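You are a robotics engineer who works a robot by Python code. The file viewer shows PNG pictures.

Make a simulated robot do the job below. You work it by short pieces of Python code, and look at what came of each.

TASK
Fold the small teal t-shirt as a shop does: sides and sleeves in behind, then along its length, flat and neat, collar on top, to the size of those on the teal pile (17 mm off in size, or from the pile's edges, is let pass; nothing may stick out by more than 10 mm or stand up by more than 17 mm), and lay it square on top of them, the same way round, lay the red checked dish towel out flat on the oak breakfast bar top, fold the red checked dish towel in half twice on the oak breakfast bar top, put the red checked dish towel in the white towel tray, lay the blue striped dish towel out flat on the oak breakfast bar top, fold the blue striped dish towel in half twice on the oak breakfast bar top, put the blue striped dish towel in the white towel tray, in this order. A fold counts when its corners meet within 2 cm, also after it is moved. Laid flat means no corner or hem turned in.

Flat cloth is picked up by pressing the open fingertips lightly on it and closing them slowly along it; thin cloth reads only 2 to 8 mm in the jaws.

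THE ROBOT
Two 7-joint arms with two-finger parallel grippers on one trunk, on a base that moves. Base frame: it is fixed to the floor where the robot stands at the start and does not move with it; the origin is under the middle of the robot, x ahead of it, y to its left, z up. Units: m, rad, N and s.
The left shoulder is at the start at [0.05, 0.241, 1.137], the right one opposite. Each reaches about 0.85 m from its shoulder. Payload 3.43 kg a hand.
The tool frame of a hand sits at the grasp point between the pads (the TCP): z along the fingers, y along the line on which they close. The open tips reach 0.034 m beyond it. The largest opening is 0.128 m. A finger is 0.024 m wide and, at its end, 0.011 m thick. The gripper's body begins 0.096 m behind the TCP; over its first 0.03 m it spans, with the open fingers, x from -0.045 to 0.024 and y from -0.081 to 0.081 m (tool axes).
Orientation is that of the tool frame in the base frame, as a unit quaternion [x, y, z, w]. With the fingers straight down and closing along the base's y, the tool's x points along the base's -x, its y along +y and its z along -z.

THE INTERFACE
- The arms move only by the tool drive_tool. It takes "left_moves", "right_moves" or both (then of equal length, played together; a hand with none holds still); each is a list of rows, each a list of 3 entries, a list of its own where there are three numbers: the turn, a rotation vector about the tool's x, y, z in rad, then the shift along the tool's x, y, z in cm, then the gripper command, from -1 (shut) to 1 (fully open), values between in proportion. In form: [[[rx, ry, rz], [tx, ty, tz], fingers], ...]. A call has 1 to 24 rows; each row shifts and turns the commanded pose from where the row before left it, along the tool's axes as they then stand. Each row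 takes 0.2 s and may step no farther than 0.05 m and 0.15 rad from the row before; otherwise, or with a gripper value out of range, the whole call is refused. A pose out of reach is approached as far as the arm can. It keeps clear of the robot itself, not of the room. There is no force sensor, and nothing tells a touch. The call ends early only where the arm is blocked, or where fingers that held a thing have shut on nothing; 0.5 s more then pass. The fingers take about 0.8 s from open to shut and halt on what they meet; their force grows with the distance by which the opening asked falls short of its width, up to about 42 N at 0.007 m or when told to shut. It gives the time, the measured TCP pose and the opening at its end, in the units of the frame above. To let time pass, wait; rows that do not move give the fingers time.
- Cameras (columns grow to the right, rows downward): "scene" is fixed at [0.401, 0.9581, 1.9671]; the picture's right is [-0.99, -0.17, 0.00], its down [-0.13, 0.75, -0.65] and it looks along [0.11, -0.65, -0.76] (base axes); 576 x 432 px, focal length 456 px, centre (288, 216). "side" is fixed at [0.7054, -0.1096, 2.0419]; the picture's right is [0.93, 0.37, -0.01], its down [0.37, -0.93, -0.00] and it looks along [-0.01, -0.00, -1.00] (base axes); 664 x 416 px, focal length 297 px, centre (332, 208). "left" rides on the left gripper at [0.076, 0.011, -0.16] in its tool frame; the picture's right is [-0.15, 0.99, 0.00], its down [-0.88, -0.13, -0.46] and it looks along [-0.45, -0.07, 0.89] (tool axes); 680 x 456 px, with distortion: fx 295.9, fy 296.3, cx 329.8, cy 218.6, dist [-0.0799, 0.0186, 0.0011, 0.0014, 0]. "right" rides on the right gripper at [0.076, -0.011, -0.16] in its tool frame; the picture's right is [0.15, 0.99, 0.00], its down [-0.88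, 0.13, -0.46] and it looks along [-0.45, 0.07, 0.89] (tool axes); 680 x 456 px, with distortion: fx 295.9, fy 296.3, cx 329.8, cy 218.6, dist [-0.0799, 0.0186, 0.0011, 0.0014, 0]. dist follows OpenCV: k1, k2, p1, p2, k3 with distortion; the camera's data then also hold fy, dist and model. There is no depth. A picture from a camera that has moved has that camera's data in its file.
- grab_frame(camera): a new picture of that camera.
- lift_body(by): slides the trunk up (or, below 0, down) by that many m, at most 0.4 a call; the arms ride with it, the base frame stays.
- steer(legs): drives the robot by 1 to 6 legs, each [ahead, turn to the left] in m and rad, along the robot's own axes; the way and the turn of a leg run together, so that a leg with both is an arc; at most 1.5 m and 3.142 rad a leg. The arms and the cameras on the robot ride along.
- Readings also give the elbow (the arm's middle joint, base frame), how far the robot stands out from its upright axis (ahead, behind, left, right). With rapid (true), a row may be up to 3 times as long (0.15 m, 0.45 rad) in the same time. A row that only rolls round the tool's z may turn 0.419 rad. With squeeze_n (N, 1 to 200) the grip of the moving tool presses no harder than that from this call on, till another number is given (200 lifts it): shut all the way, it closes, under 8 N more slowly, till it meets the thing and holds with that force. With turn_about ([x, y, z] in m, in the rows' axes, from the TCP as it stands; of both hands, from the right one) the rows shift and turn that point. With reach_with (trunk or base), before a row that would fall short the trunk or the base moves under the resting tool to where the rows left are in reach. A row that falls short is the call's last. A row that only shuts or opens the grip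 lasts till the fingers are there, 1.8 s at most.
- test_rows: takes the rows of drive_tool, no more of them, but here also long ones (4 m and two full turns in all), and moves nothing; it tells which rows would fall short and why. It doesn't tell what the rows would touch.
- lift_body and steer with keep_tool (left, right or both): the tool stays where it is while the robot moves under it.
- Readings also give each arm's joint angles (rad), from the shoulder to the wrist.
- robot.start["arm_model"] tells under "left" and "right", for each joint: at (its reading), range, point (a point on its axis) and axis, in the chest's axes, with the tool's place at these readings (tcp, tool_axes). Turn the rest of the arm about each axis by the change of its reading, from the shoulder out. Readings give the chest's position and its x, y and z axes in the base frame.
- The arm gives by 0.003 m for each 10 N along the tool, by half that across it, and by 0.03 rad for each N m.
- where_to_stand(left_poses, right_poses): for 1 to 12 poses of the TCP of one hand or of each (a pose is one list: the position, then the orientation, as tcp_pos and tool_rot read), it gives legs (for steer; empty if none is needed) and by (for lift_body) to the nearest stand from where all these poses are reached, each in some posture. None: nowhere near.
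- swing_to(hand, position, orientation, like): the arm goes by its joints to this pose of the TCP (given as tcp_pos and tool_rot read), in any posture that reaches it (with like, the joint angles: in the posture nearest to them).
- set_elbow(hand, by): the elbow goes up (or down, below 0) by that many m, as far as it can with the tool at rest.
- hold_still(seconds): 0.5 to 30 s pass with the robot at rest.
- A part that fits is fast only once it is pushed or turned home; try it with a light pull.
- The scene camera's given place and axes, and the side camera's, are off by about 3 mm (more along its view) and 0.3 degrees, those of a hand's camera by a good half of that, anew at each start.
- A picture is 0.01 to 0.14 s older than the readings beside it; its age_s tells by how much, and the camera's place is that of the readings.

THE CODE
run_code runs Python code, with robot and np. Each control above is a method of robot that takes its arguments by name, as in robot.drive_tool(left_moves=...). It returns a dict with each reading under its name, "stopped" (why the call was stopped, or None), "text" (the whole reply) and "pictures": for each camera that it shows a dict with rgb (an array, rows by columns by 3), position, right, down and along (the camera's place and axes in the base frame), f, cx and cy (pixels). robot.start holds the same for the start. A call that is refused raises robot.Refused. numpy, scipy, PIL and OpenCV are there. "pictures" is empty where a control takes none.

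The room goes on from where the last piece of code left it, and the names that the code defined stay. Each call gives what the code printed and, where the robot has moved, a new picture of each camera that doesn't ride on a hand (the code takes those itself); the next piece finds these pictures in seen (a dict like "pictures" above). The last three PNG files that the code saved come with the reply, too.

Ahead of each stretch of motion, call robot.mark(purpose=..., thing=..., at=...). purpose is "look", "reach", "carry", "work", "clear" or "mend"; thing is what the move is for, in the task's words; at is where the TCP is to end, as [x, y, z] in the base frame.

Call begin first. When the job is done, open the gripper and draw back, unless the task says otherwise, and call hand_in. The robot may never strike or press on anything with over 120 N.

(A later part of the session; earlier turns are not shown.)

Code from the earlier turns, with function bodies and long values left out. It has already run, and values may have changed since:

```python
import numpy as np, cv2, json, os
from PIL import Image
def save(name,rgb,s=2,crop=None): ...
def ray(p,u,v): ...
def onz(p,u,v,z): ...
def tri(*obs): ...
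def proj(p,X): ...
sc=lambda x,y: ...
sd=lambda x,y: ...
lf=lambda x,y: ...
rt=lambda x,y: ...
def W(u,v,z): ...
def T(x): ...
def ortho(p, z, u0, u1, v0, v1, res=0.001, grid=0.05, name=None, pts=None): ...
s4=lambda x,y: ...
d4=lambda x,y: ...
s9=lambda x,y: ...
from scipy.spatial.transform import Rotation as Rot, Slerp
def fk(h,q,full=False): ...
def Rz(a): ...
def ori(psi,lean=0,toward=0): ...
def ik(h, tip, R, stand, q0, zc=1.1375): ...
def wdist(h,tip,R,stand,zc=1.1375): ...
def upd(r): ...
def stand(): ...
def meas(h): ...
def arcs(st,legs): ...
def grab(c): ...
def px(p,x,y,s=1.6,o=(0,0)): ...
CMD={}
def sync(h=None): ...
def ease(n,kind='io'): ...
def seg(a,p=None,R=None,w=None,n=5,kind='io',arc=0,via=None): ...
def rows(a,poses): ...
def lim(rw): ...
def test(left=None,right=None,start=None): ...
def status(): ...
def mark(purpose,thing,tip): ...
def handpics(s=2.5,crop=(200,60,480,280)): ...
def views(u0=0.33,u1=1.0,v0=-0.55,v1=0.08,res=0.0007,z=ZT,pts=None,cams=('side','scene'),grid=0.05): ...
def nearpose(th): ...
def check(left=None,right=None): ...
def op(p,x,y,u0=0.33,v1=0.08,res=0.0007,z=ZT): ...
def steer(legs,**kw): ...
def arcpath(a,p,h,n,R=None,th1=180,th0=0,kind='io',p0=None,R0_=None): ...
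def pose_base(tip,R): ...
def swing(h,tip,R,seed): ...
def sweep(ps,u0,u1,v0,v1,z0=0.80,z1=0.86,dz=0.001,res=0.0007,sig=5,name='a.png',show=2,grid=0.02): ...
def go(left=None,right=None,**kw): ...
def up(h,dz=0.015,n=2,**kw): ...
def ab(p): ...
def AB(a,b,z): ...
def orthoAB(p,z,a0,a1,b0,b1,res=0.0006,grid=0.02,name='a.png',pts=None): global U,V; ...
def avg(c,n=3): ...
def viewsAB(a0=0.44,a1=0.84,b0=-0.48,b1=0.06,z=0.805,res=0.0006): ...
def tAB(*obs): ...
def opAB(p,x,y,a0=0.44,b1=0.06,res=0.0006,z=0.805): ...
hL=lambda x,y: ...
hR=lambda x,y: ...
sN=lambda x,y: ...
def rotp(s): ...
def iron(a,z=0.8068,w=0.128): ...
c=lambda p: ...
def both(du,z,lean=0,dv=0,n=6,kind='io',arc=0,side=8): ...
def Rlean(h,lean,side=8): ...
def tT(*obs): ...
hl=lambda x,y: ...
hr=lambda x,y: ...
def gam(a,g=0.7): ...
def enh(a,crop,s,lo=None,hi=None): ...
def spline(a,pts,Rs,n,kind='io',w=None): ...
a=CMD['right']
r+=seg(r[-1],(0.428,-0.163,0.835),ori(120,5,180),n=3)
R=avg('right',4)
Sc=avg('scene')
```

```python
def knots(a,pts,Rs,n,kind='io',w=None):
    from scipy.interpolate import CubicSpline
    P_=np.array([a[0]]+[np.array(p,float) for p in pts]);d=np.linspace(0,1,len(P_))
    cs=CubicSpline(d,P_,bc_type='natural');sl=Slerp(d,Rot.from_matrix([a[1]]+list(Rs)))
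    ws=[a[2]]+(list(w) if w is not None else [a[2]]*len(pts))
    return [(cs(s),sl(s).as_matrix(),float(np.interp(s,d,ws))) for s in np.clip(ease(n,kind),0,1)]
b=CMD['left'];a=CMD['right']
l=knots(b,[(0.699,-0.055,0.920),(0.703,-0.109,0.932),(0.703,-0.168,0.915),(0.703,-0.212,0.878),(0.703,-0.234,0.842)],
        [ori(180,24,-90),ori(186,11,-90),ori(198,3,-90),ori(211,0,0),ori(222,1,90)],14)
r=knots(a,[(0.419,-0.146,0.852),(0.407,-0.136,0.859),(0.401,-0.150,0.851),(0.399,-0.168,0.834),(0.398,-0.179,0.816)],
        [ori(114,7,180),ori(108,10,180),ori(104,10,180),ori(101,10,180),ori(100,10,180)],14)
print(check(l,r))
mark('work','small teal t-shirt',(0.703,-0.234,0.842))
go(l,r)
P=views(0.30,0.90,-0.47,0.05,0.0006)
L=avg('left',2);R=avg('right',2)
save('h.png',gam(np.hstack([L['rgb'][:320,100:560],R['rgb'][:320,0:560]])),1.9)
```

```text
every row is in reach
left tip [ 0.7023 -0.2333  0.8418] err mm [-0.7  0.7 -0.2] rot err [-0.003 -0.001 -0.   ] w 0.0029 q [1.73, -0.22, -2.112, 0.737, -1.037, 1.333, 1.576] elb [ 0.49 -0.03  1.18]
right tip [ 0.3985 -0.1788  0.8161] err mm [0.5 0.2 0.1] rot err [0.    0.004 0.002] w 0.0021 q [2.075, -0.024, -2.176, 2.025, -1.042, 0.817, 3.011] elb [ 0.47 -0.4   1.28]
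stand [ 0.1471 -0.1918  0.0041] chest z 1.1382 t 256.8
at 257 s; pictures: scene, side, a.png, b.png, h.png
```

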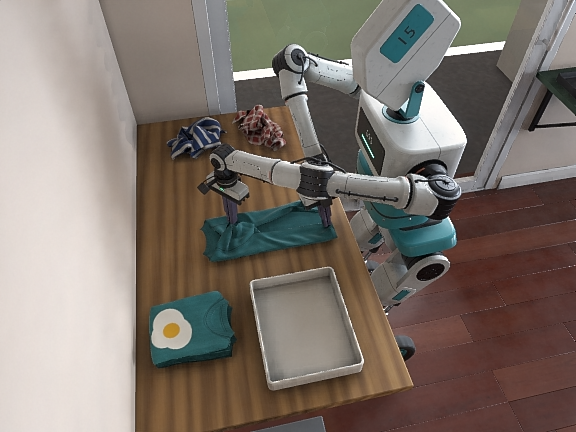

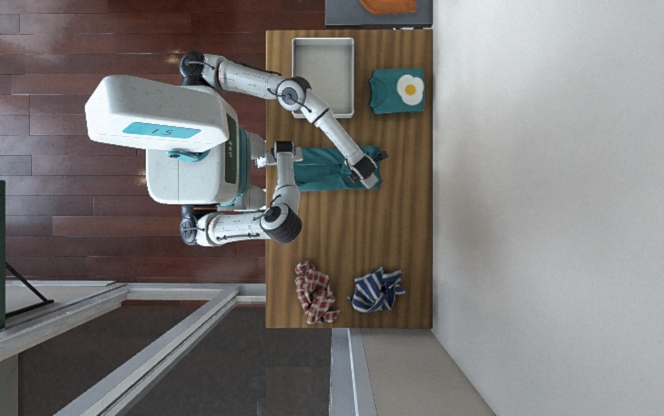

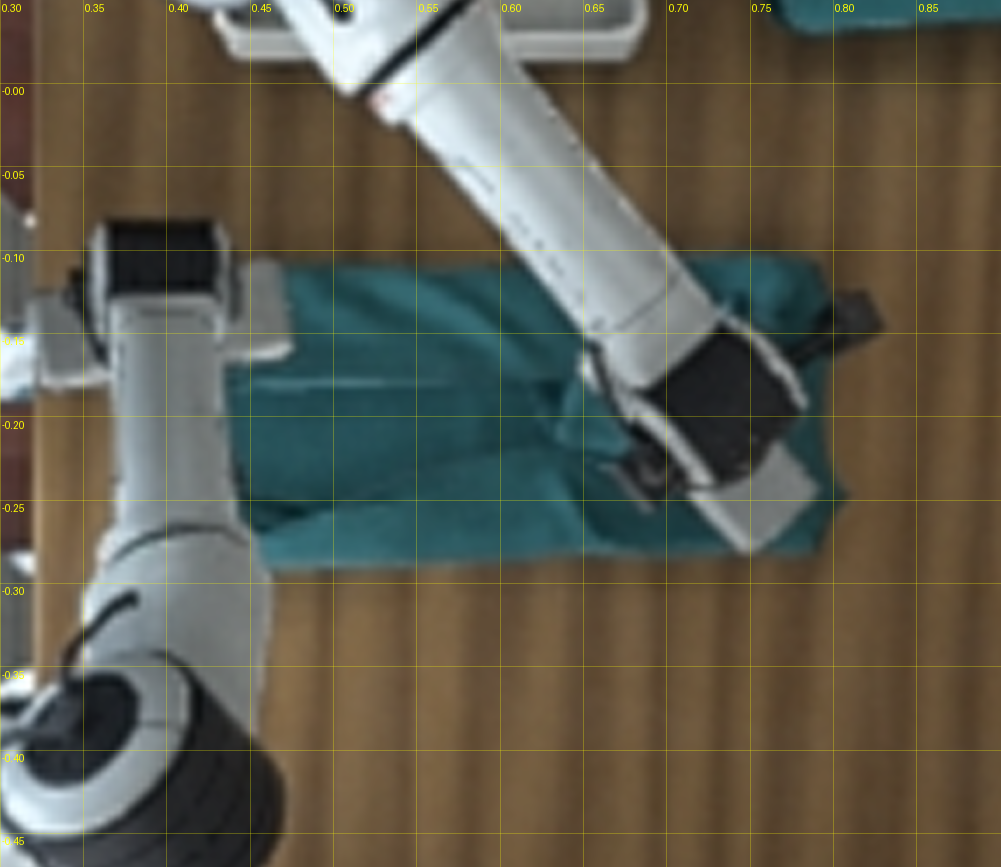

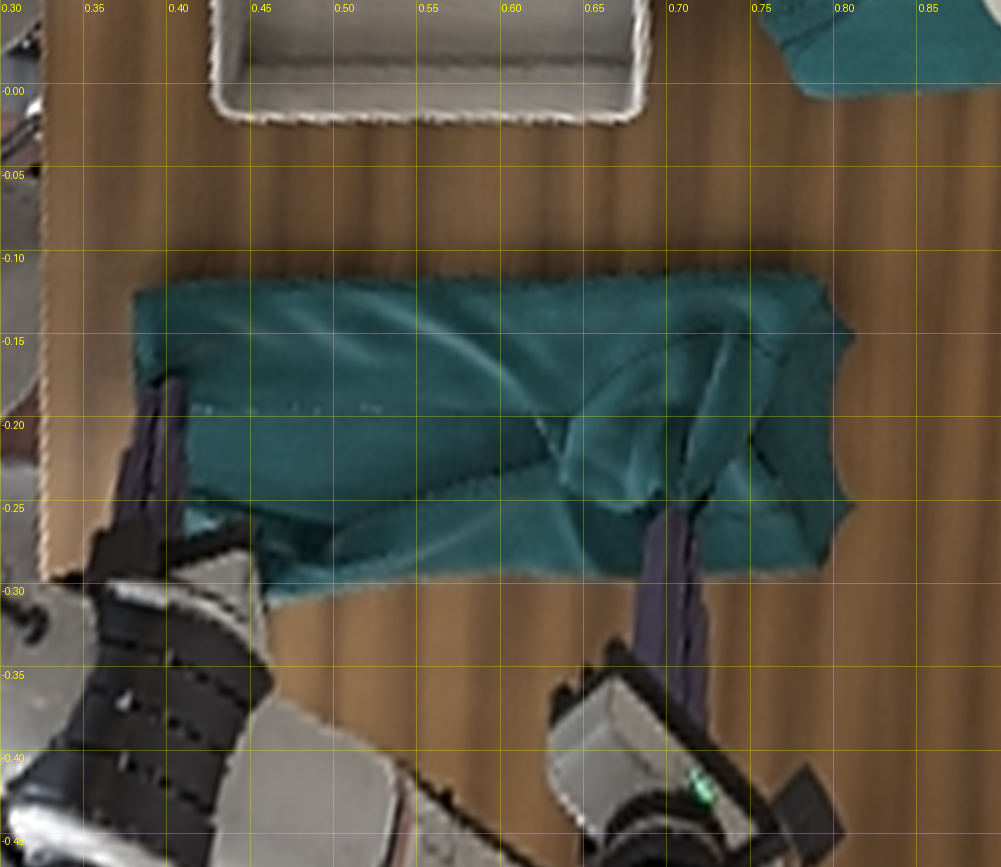

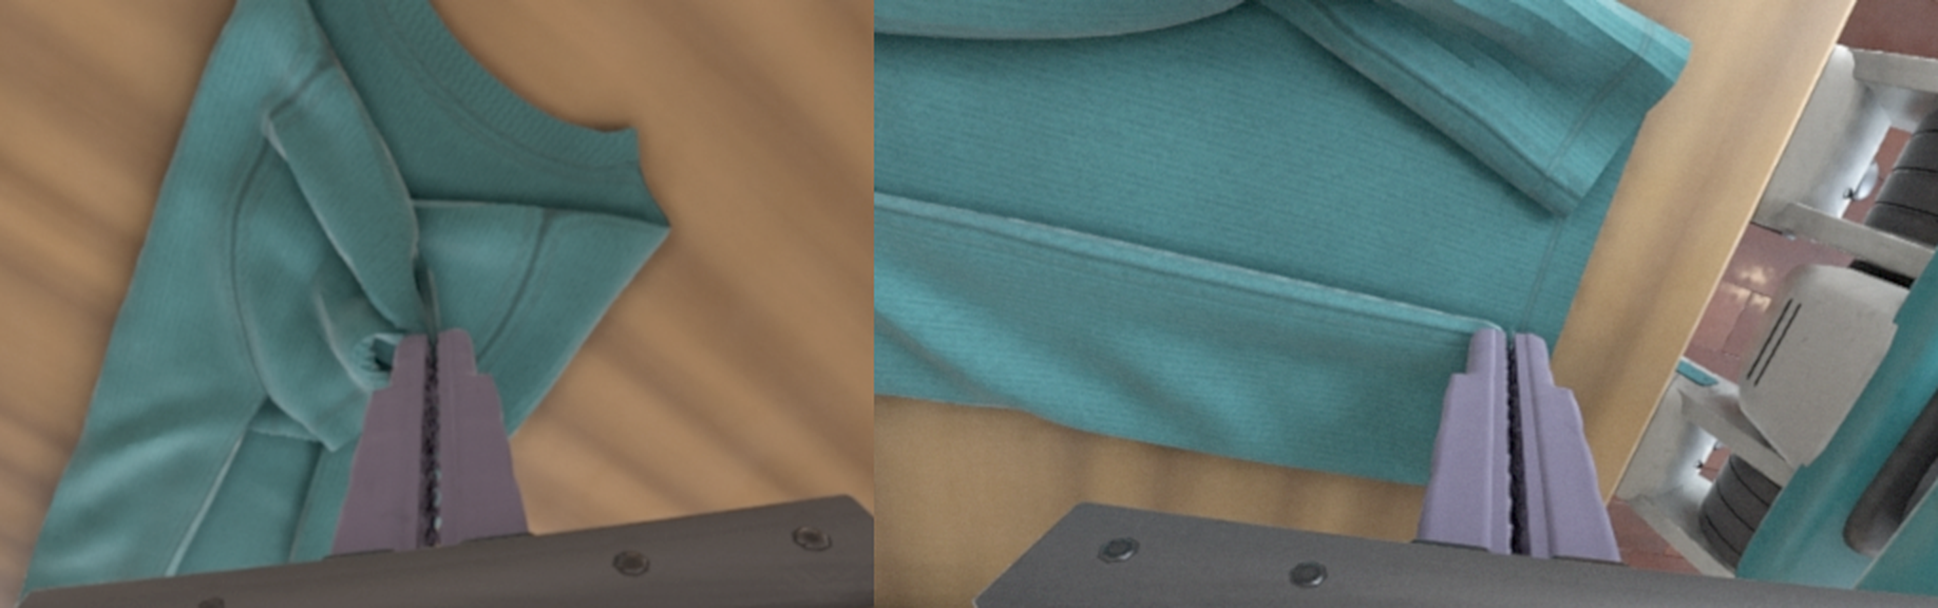

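```python
mark('clear','small teal t-shirt',(0.66,-0.17,0.90))
b=CMD['left'];a=CMD['right']
l=seg(b,(0.701,-0.241,0.830),n=2,kind='l')
l+=seg(l[-1],(0.708,-0.250,0.828),w=0.026,n=2,kind='l')
l+=seg(l[-1],(0.714,-0.260,0.828),n=2,kind='l')
l+=spline(l[-1],[(0.712,-0.255,0.865),(0.66,-0.17,0.905)],[ori(218,1,-60),ori(195,6,-60)],6)
r=seg(a,(0.398,-0.180,0.812),n=2,kind='l')
r+=seg(r[-1],(0.386,-0.182,0.812),ori(100,12,180),w=0.026,n=2,kind='l')
r+=seg(r[-1],(0.374,-0.184,0.813),ori(100,15,180),n=2,kind='l')
r+=spline(r[-1],[(0.376,-0.19,0.85),(0.405,-0.25,0.865)],[ori(100,14,180),ori(103,8,170)],6,w=[0.026,0.03])
print(check(l,r))
go(l,r)
P=views(0.30,0.90,-0.47,0.05,0.0006)
L=avg('left',3);R=avg('right',3)
save('h.png',gam(np.hstack([L['rgb'][:320,100:560],R['rgb'][:320,0:560]])),1.9)
```

```text
left hand would fall short: row 5, 6 (row 5: the arm would meet the robot's body; short by 0.005 m and 0.0 rad; another posture of the arm reaches the last pose; with reach_with the robot looks for a place from which the rows are in reach)
Traceback (most recent call last):
  File "code98", line 13, in <module>
    go(l,r)
    ~~^^^^^
  File "code45", line 14, in go
    return _go(out.get('left'),out.get('right'),**kw)
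  File "code16", line 14, in go
    if 'every row is in reach' not in t: raise RuntimeError('not run: '+t)
                                         ^^^^^^^^^^^^^^^^^^^^^^^^^^^^^^^^^
RuntimeError: not run: left hand would fall short: row 5, 6 (row 5: the arm would meet the robot's body; short by 0.005 m and 0.0 rad; another posture of the arm reaches the last pose; with reach_with the robot looks for a place from which the rows are in reach)
at 257 s; pictures: scene, side
```

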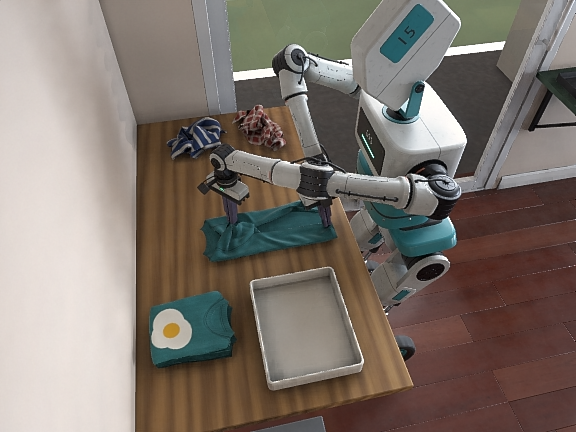

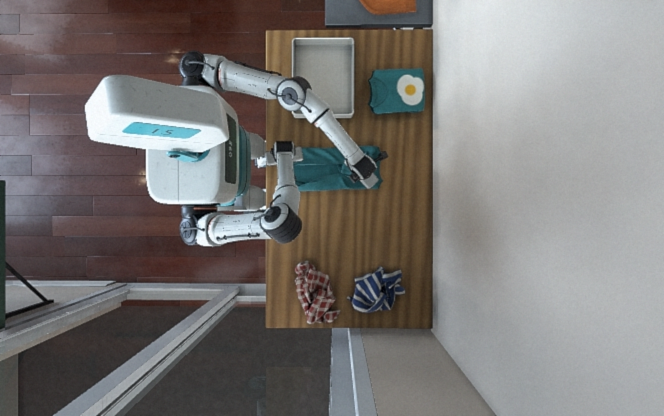

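```python
l=seg(b,(0.701,-0.241,0.830),ori(222,2,-48),n=2,kind='l')
l+=seg(l[-1],(0.708,-0.250,0.828),ori(222,5,-48),w=0.026,n=2,kind='l')
l+=seg(l[-1],(0.714,-0.260,0.828),ori(222,8,-48),n=2,kind='l')
l+=spline(l[-1],[(0.712,-0.255,0.865),(0.66,-0.17,0.905)],[ori(218,8,-50),ori(195,6,-60)],6)
go(l,r)
P=views(0.30,0.90,-0.47,0.05,0.0006)
L=avg('left',3);R=avg('right',3)
save('h.png',gam(np.hstack([L['rgb'][:320,100:560],R['rgb'][:320,0:560]])),1.9)
```

```text
left tip [ 0.6592 -0.1698  0.9052] err mm [-0.8  0.2  0.2] rot err [ 0.001 -0.    -0.003] w 0.0258 q [1.958, 0.201, -2.023, 1.405, -1.121, 1.192, 1.307] elb [0.48 0.1  1.25]
right tip [ 0.4054 -0.2503  0.8651] err mm [ 0.4 -0.3  0.1] rot err [-0.001 -0.002 -0.   ] w 0.0291 q [2.231, 0.271, -2.19, 2.251, -1.065, 0.867, 2.896] elb [ 0.44 -0.5   1.32]
stand [ 0.1471 -0.1918  0.0041] chest z 1.1382 t 259.9
at 260 s; pictures: scene, side, a.png, b.png, h.png
```

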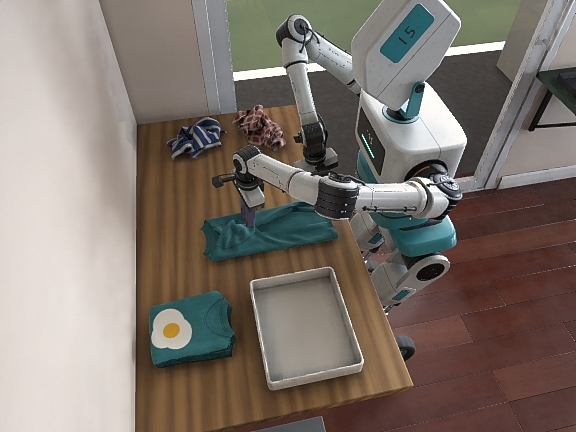

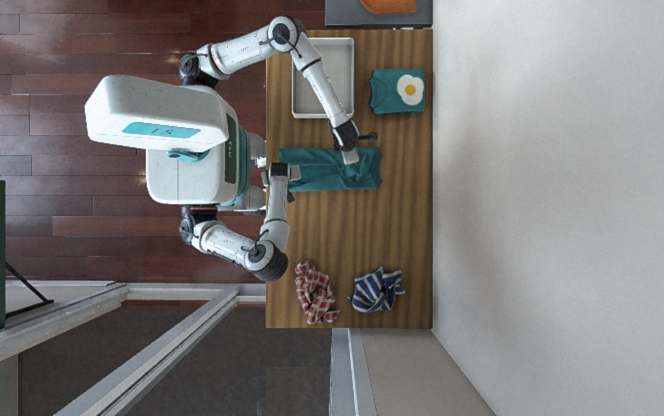

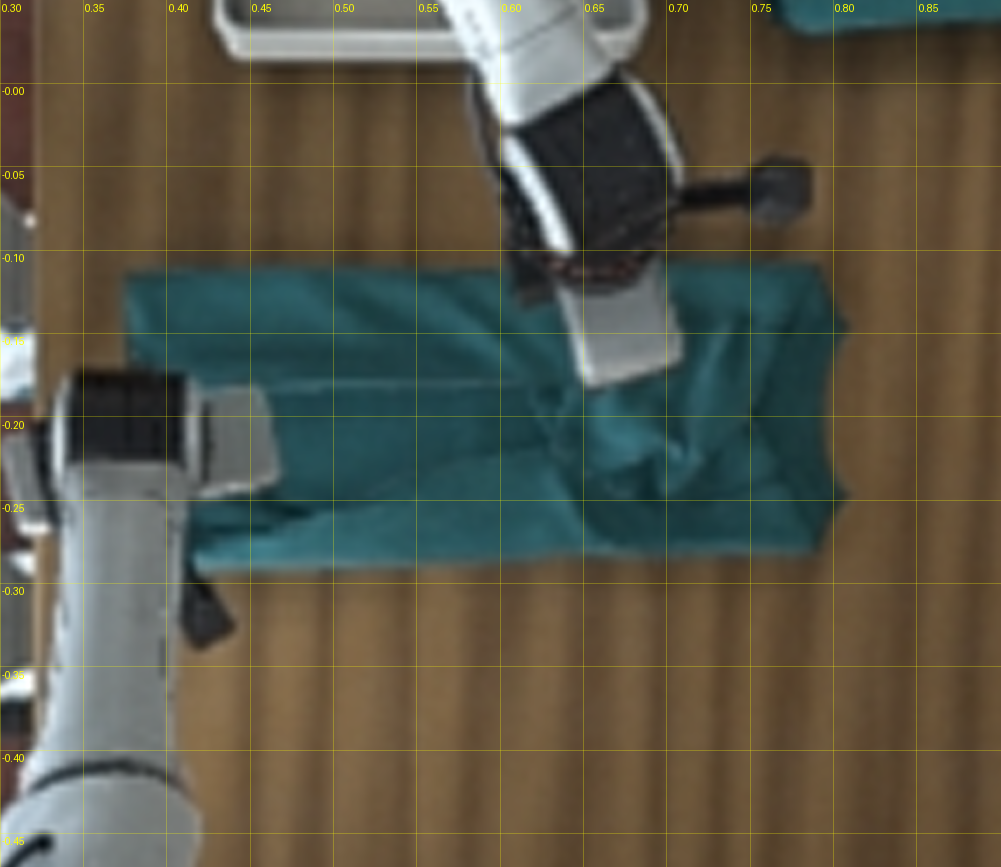

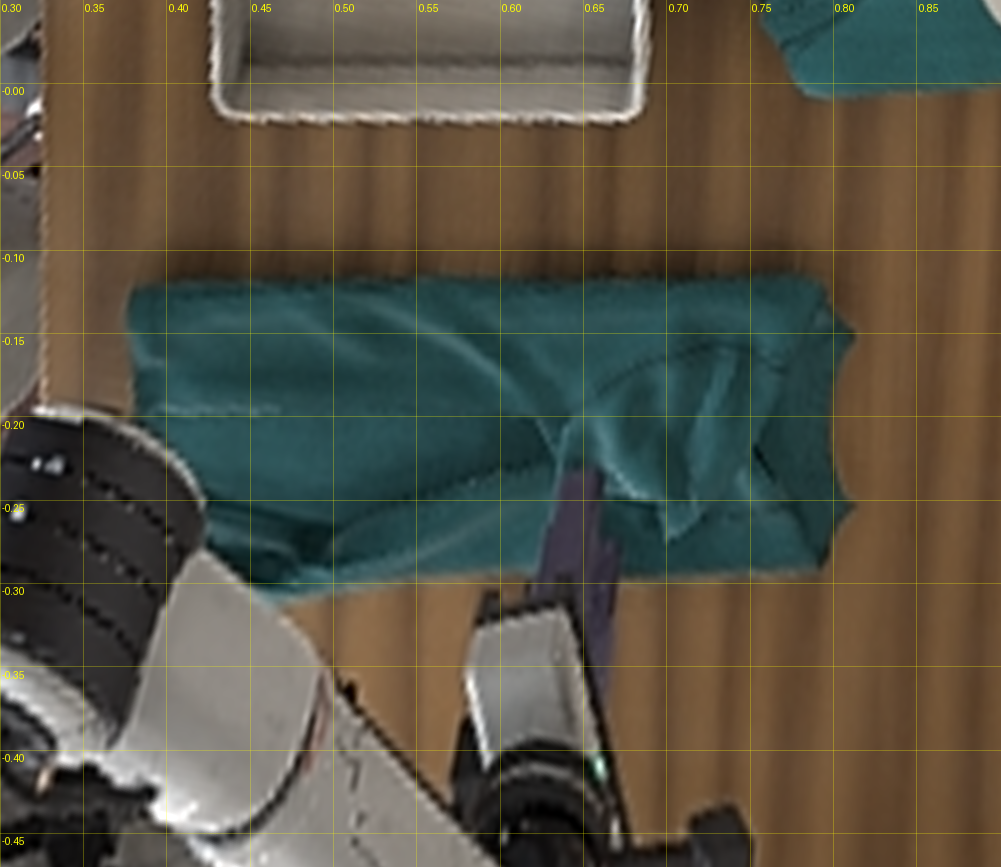

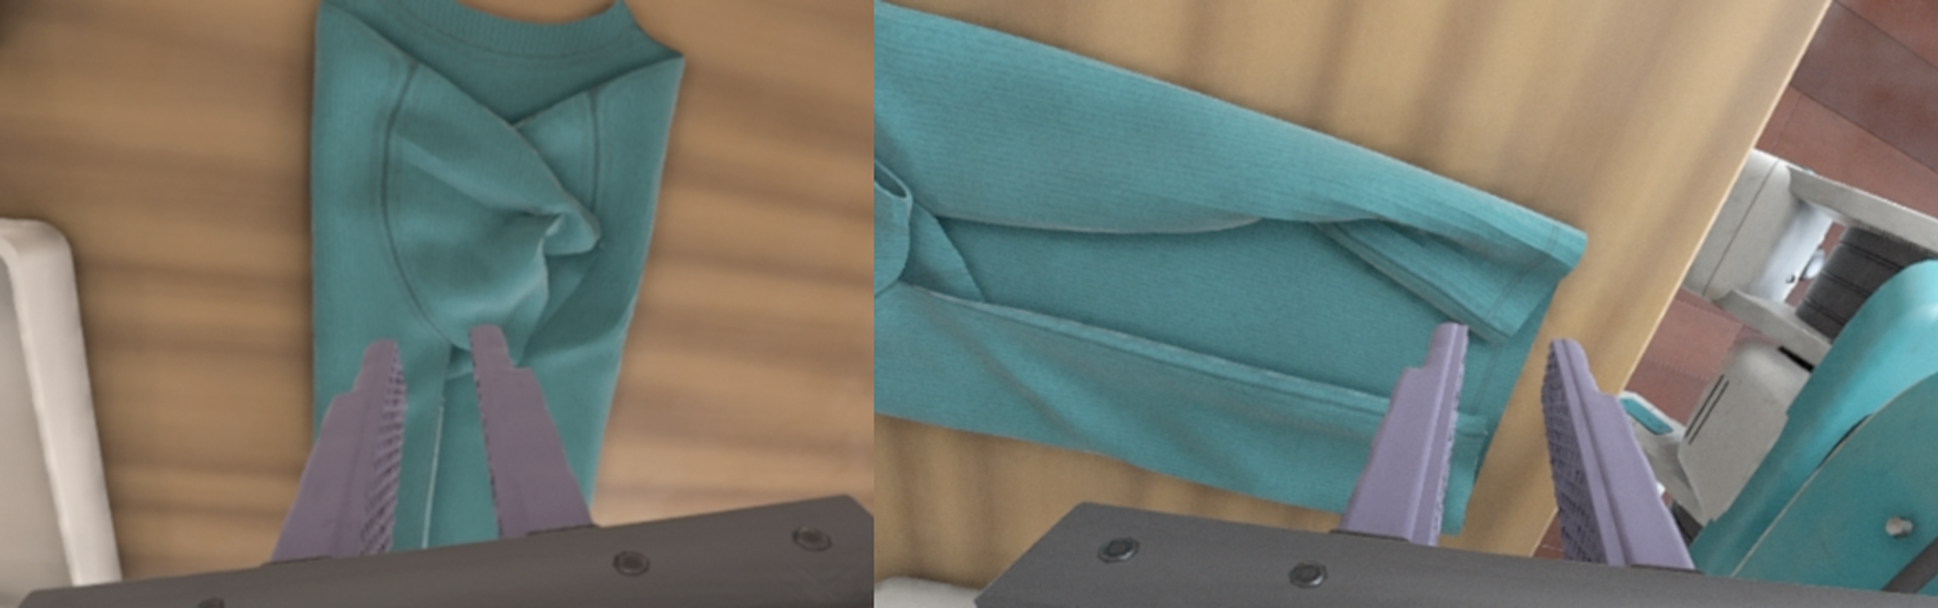

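```python
ortho(R,0.807,0.34,0.66,-0.32,-0.08,0.0003,0.02,name='a.png')
L['rgb']=gam(L['rgb'],0.8)
ortho(L,0.815,0.58,0.82,-0.32,-0.08,0.00025,0.02,name='b.png')
Sc=P['scene'];Sd=P['side']
Image.fromarray(enh(Sc['rgb'],(198,205,278,265),14)).save('c.png')
```

```text
at 260 s; pictures: a.png, b.png, c.png
```

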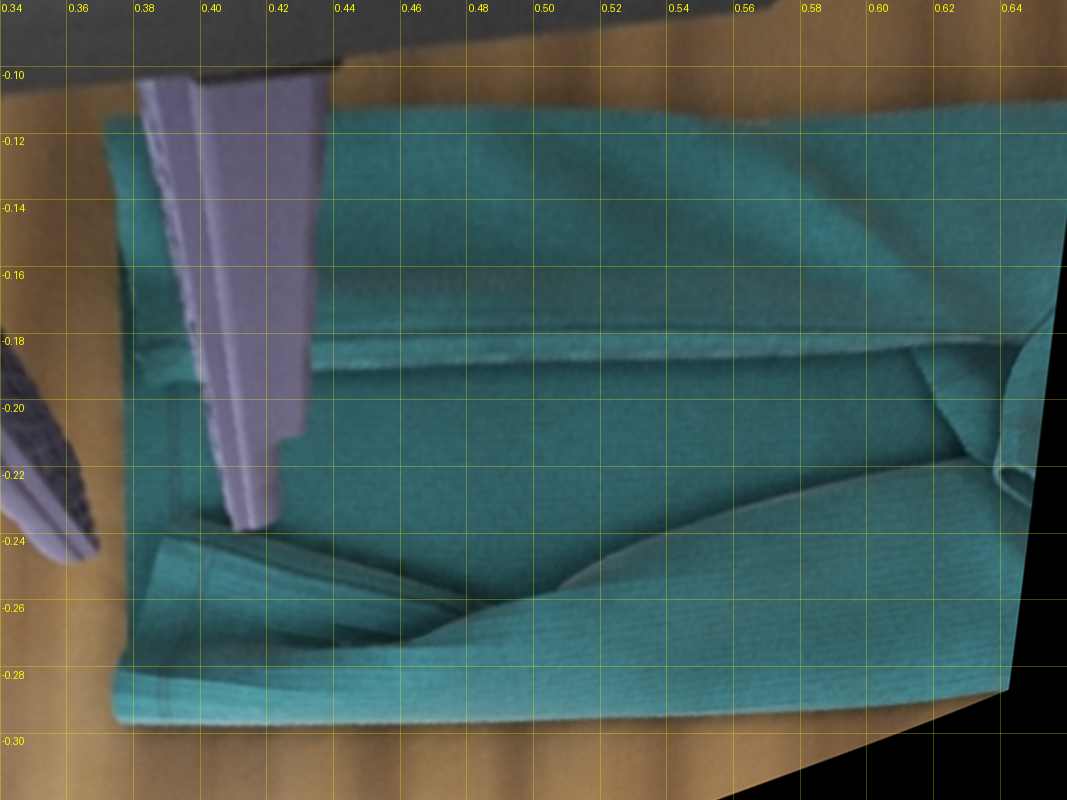

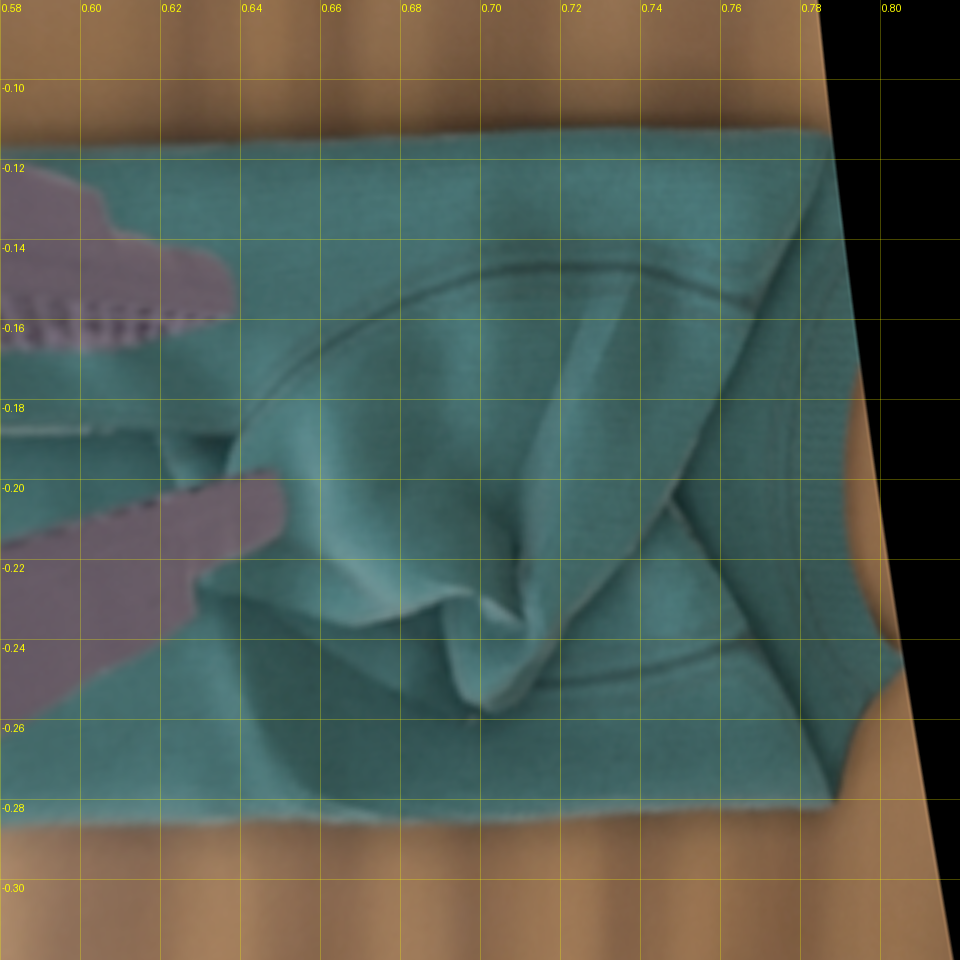

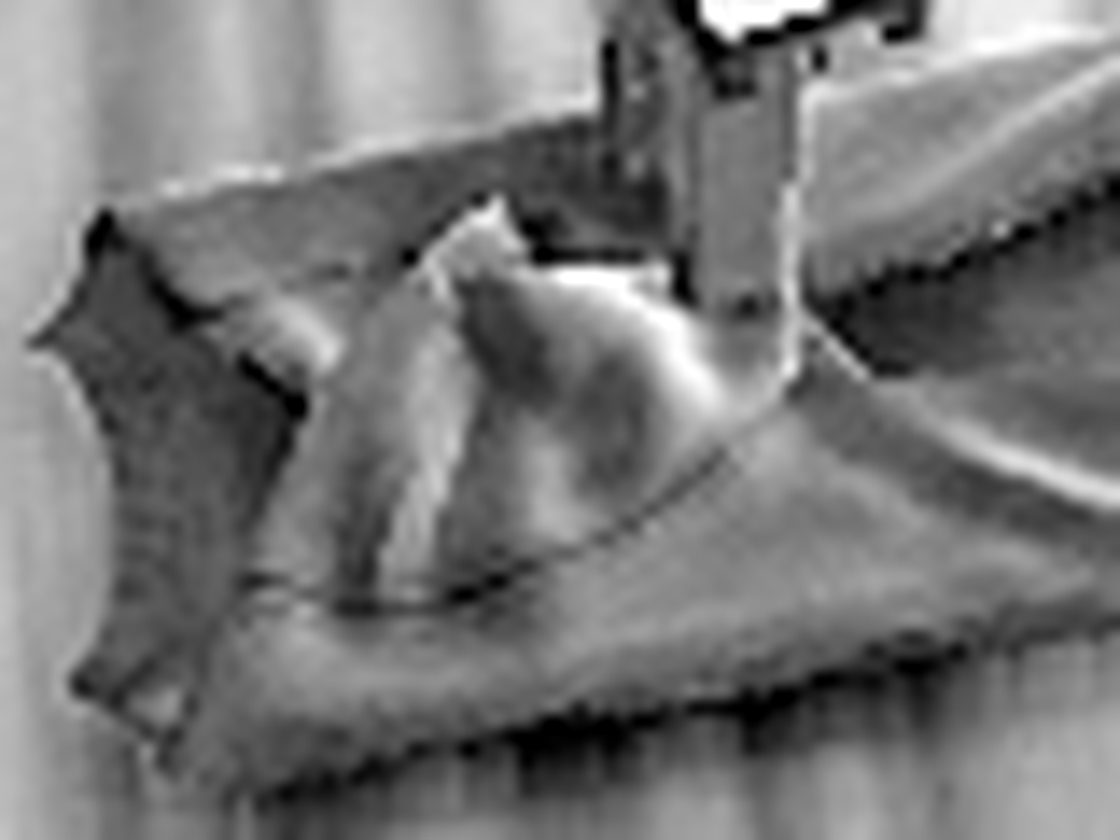

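```python
mark('work','small teal t-shirt',(0.398,-0.224,0.816))
b=CMD['left'];a=CMD['right']
l=spline(b,[(0.672,-0.215,0.875),(0.674,-0.228,0.84)],[ori(230,3,-60),ori(245,0,0)],5,kind='i',w=[0.008,0.0])
l+=seg(l[-1],(0.674,-0.228,0.8105),n=4,kind='o')
l+=seg(l[-1],(0.675,-0.2285,0.8105),w=0.056,n=5,kind='l')
r=seg(a,(0.395,-0.248,0.8042),ori(100,5,180),0.028,n=5)
r+=seg(r[-1],(0.4035,-0.2465,0.8046),w=0.0,n=5,kind='l')
r+=[(r[-1][0]+[0,0,0.0002],r[-1][1],0.0),(r[-1][0]+[0,0,0.0004],r[-1][1],0.0)]
r+=spline(r[-1],[(0.402,-0.241,0.832),(0.398,-0.223,0.818)],[ori(102,8,180),ori(104,10,180)],6)
print(check(l,r))
go(l,r)
P=views(0.30,0.90,-0.47,0.05,0.0006)
L=avg('left',3);R=avg('right',3)
save('h.png',gam(np.hstack([L['rgb'][:320,100:560],R['rgb'][:320,0:560]])),1.9)
```

```text
every row is in reach
left tip [ 0.6746 -0.2283  0.8107] err mm [-0.4  0.2  0.2] rot err [ 0.003 -0.001  0.001] w 0.0559 q [1.772, -0.155, -2.196, 0.976, -1.004, 1.176, 2.084] elb [ 0.5  -0.01  1.19]
right tip [ 0.3981 -0.2234  0.8175] err mm [ 0.1 -0.4 -0.5] rot err [ 0.001 -0.004  0.002] w 0.0042 q [2.244, -0.019, -2.34, 2.15, -0.902, 0.635, 2.789] elb [ 0.45 -0.41  1.32]
stand [ 0.1471 -0.1918  0.0041] chest z 1.1379 t 264.9
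at 268 s; pictures: scene, side, a.png, b.png, h.png
```

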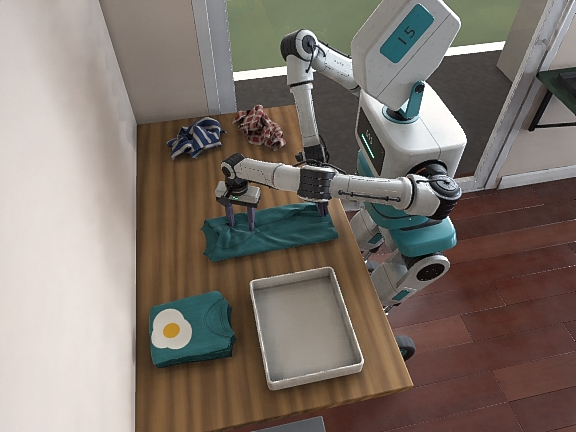

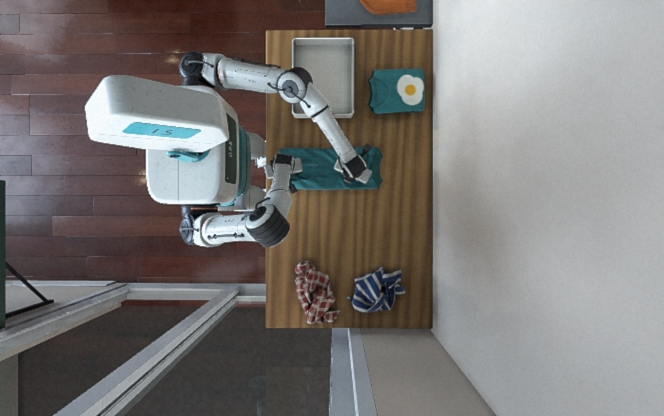

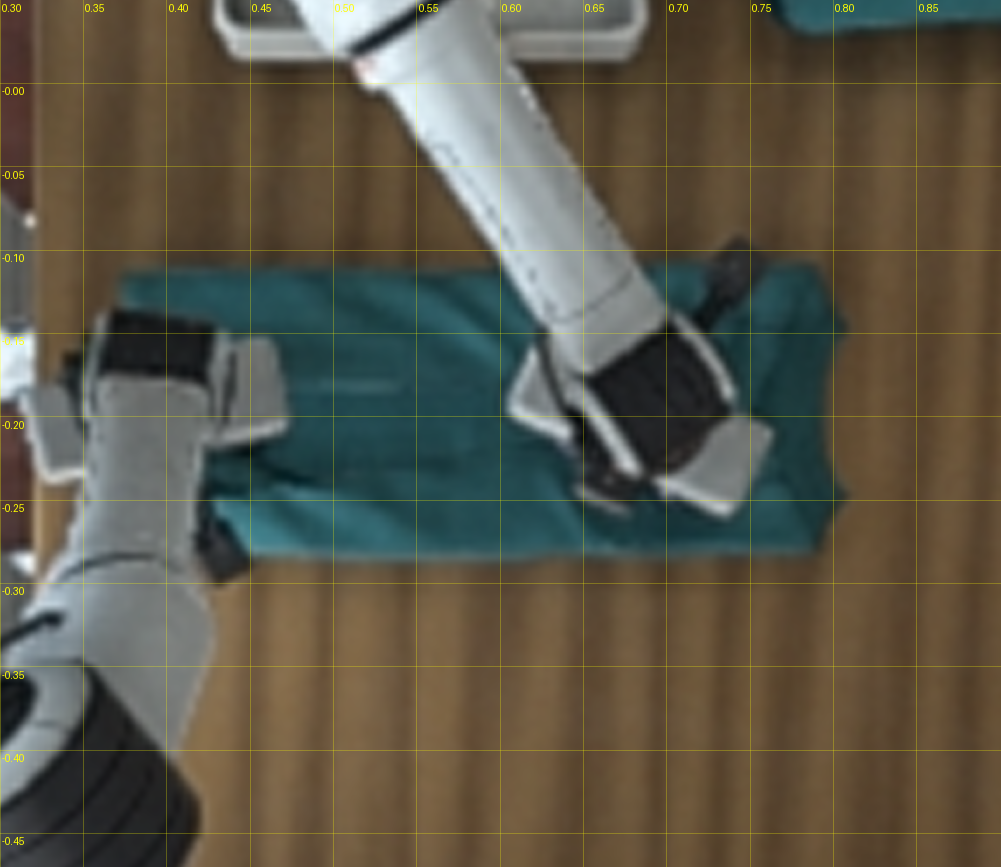

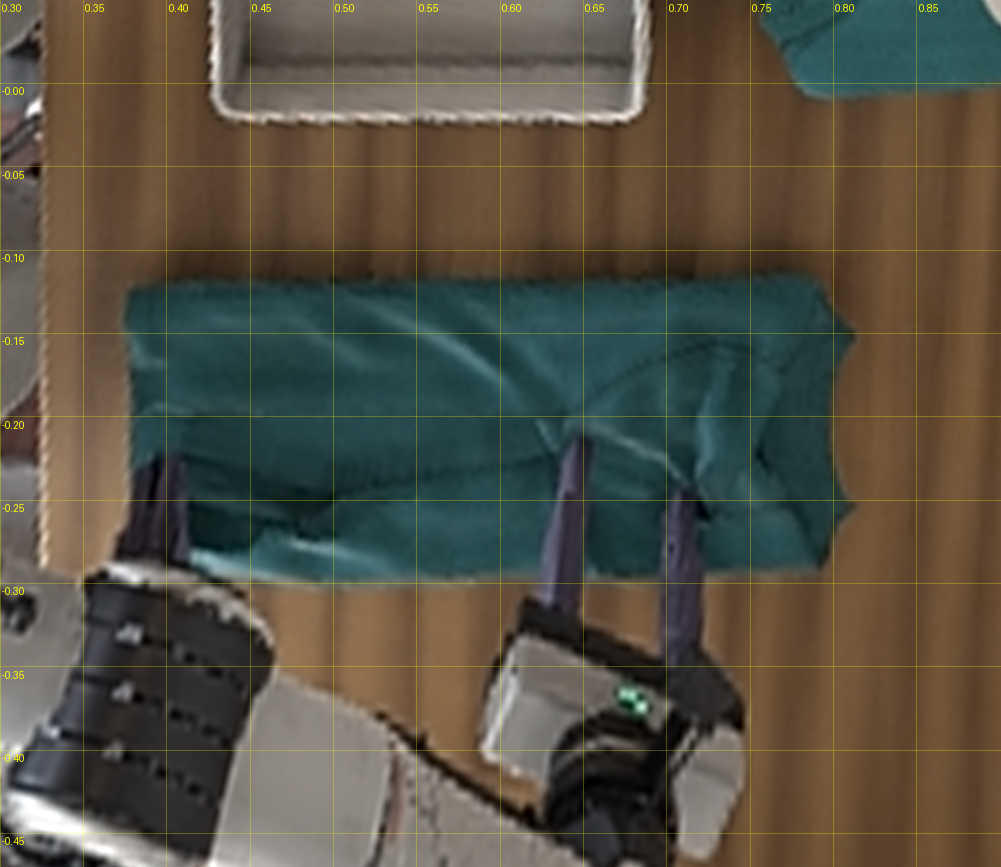

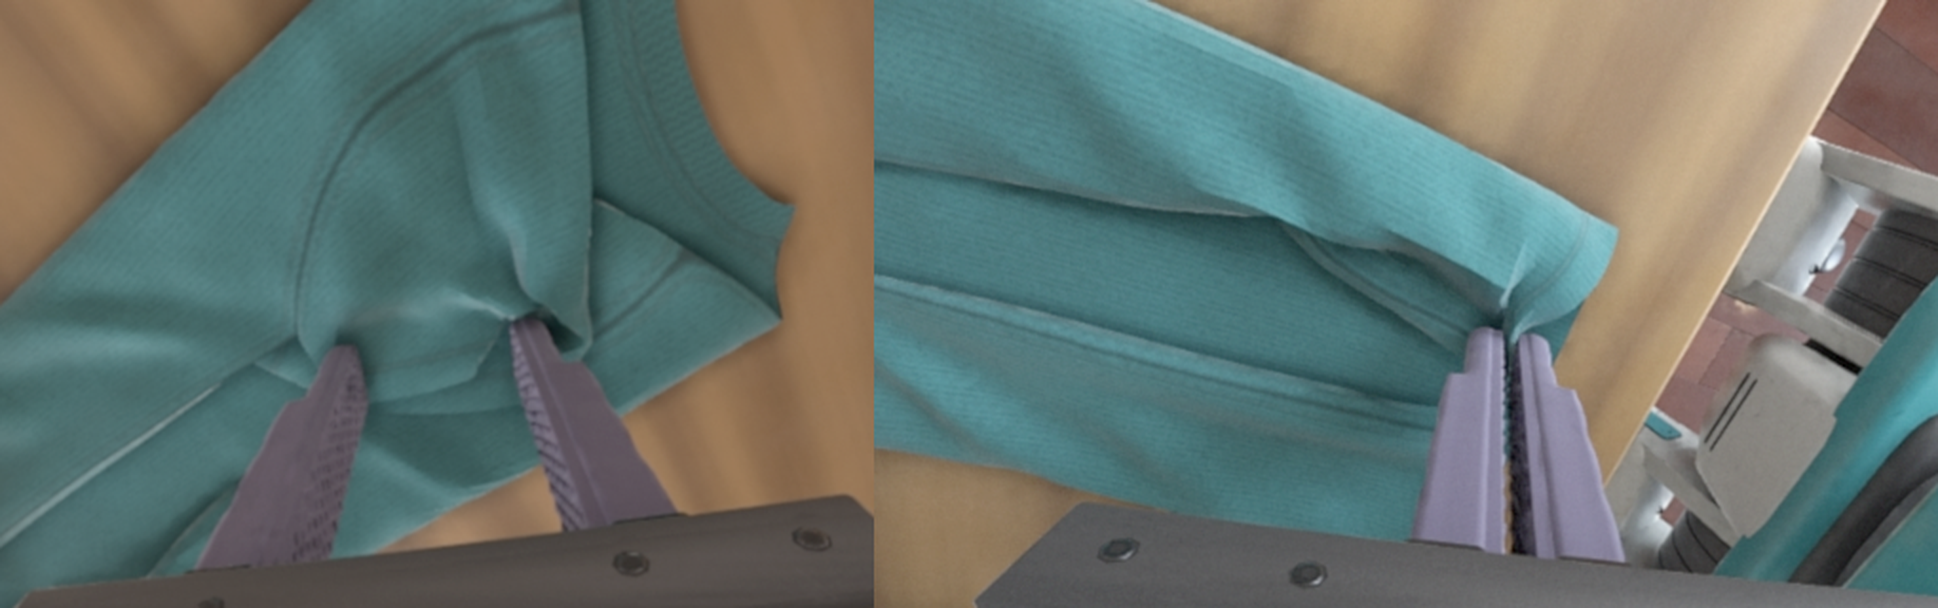

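```python
R=avg('right',6)
save('a.png',gam(R['rgb'],0.9),5,(150,60,430,290))
ortho(R,0.812,0.34,0.60,-0.32,-0.14,0.00025,0.02,name='b.png')
Image.fromarray(enh(P['scene']['rgb'],(270,190,350,250),14)).save('c.png')
```

```text
at 268 s; pictures: a.png, b.png, c.png
```

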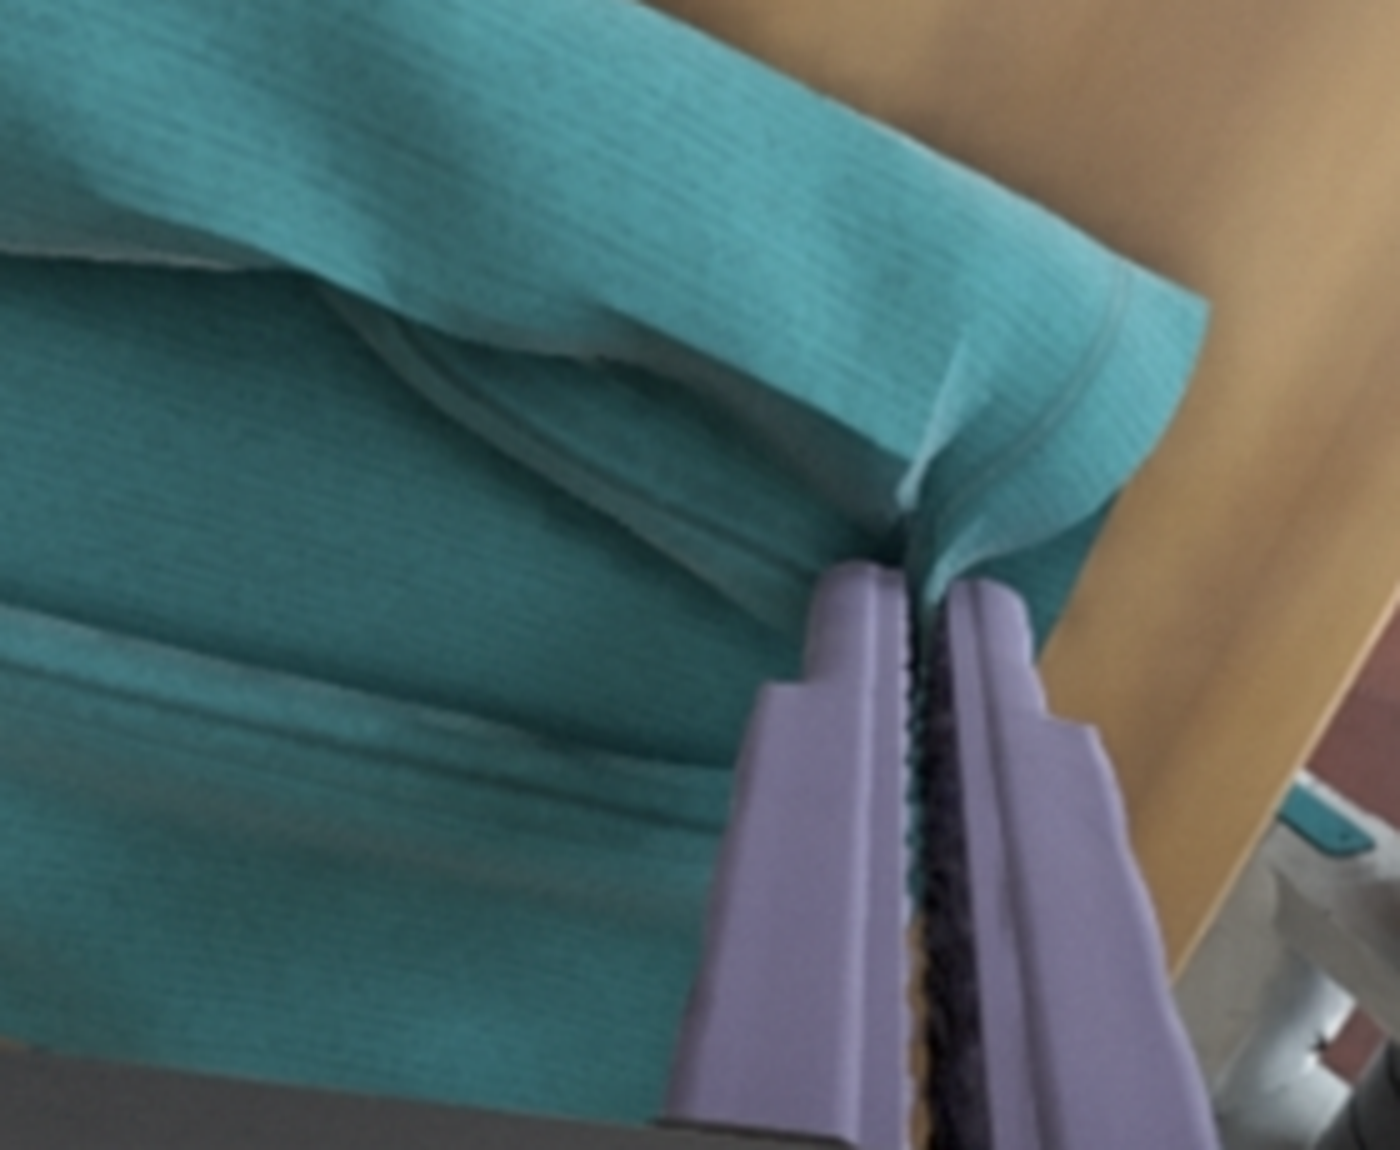

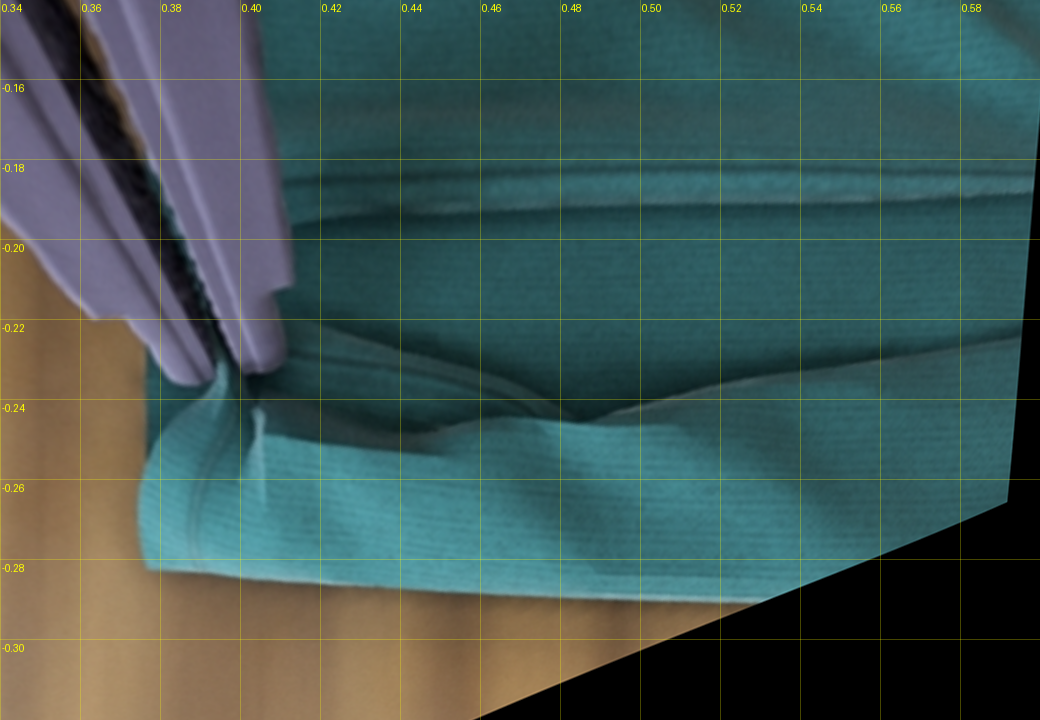

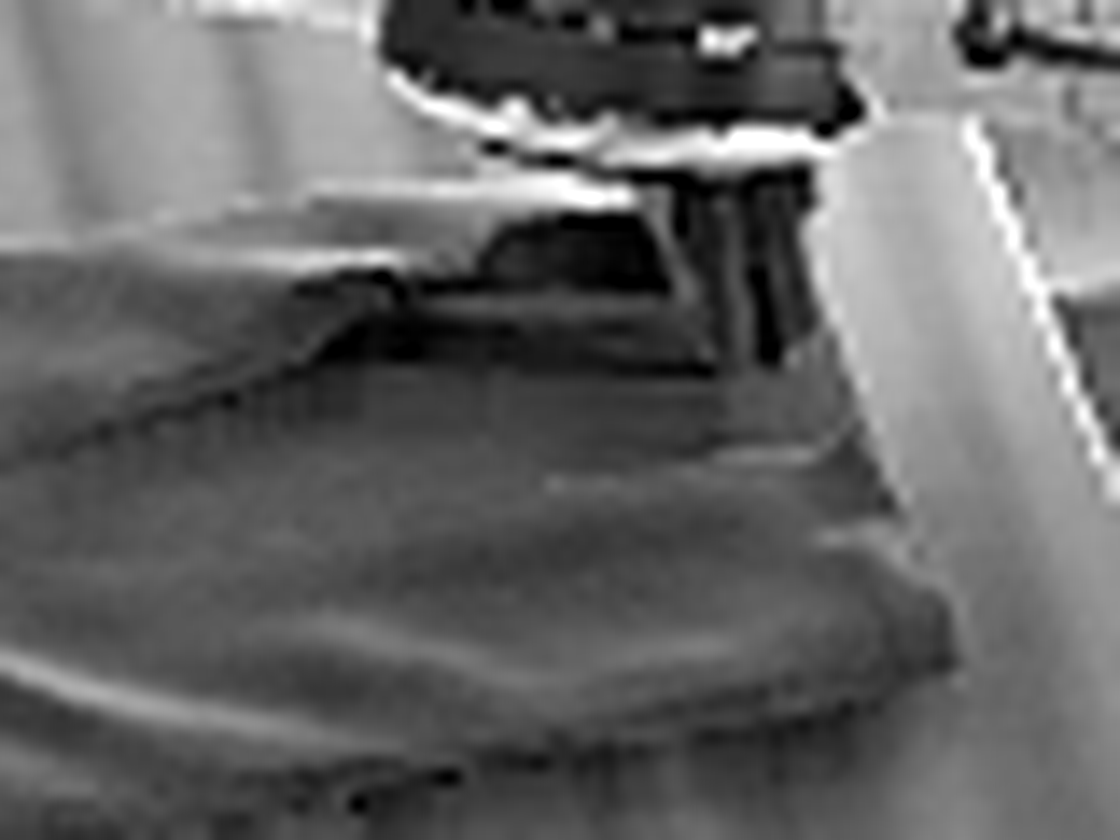

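```python
mark('mend','small teal t-shirt',(0.396,-0.214,0.81))
a=CMD['right']
r=seg(a,(0.397,-0.222,0.813),w=0.028,n=2,kind='l')
r+=seg(r[-1],(0.396,-0.212,0.815),ori(104,8,180),n=2,kind='l')
go(right=r)
R=avg('right',6);Sc=avg('scene')
save('a.png',gam(R['rgb'],0.9),5,(180,60,460,290))
ortho(R,0.810,0.34,0.60,-0.32,-0.14,0.00025,0.02,name='b.png')
Image.fromarray(enh(Sc['rgb'],(270,190,350,250),14)).save('c.png')
```

```text
left tip [ 0.6746 -0.2282  0.8106] err mm [-0.4  0.3  0.1] rot err [ 0.003 -0.001  0.001] w 0.0559 q [1.77, -0.155, -2.196, 0.976, -1.004, 1.176, 2.084] elb [ 0.5  -0.01  1.19]
right tip [ 0.3963 -0.2119  0.8144] err mm [ 0.3  0.1 -0.6] rot err [0.003 0.003 0.001] w 0.0281 q [2.264, -0.077, -2.332, 2.149, -0.915, 0.595, 2.843] elb [ 0.44 -0.39  1.32]
stand [ 0.1471 -0.1918  0.0041] chest z 1.1379 t 268.9
at 269 s; pictures: scene, side, a.png, b.png, c.png
```

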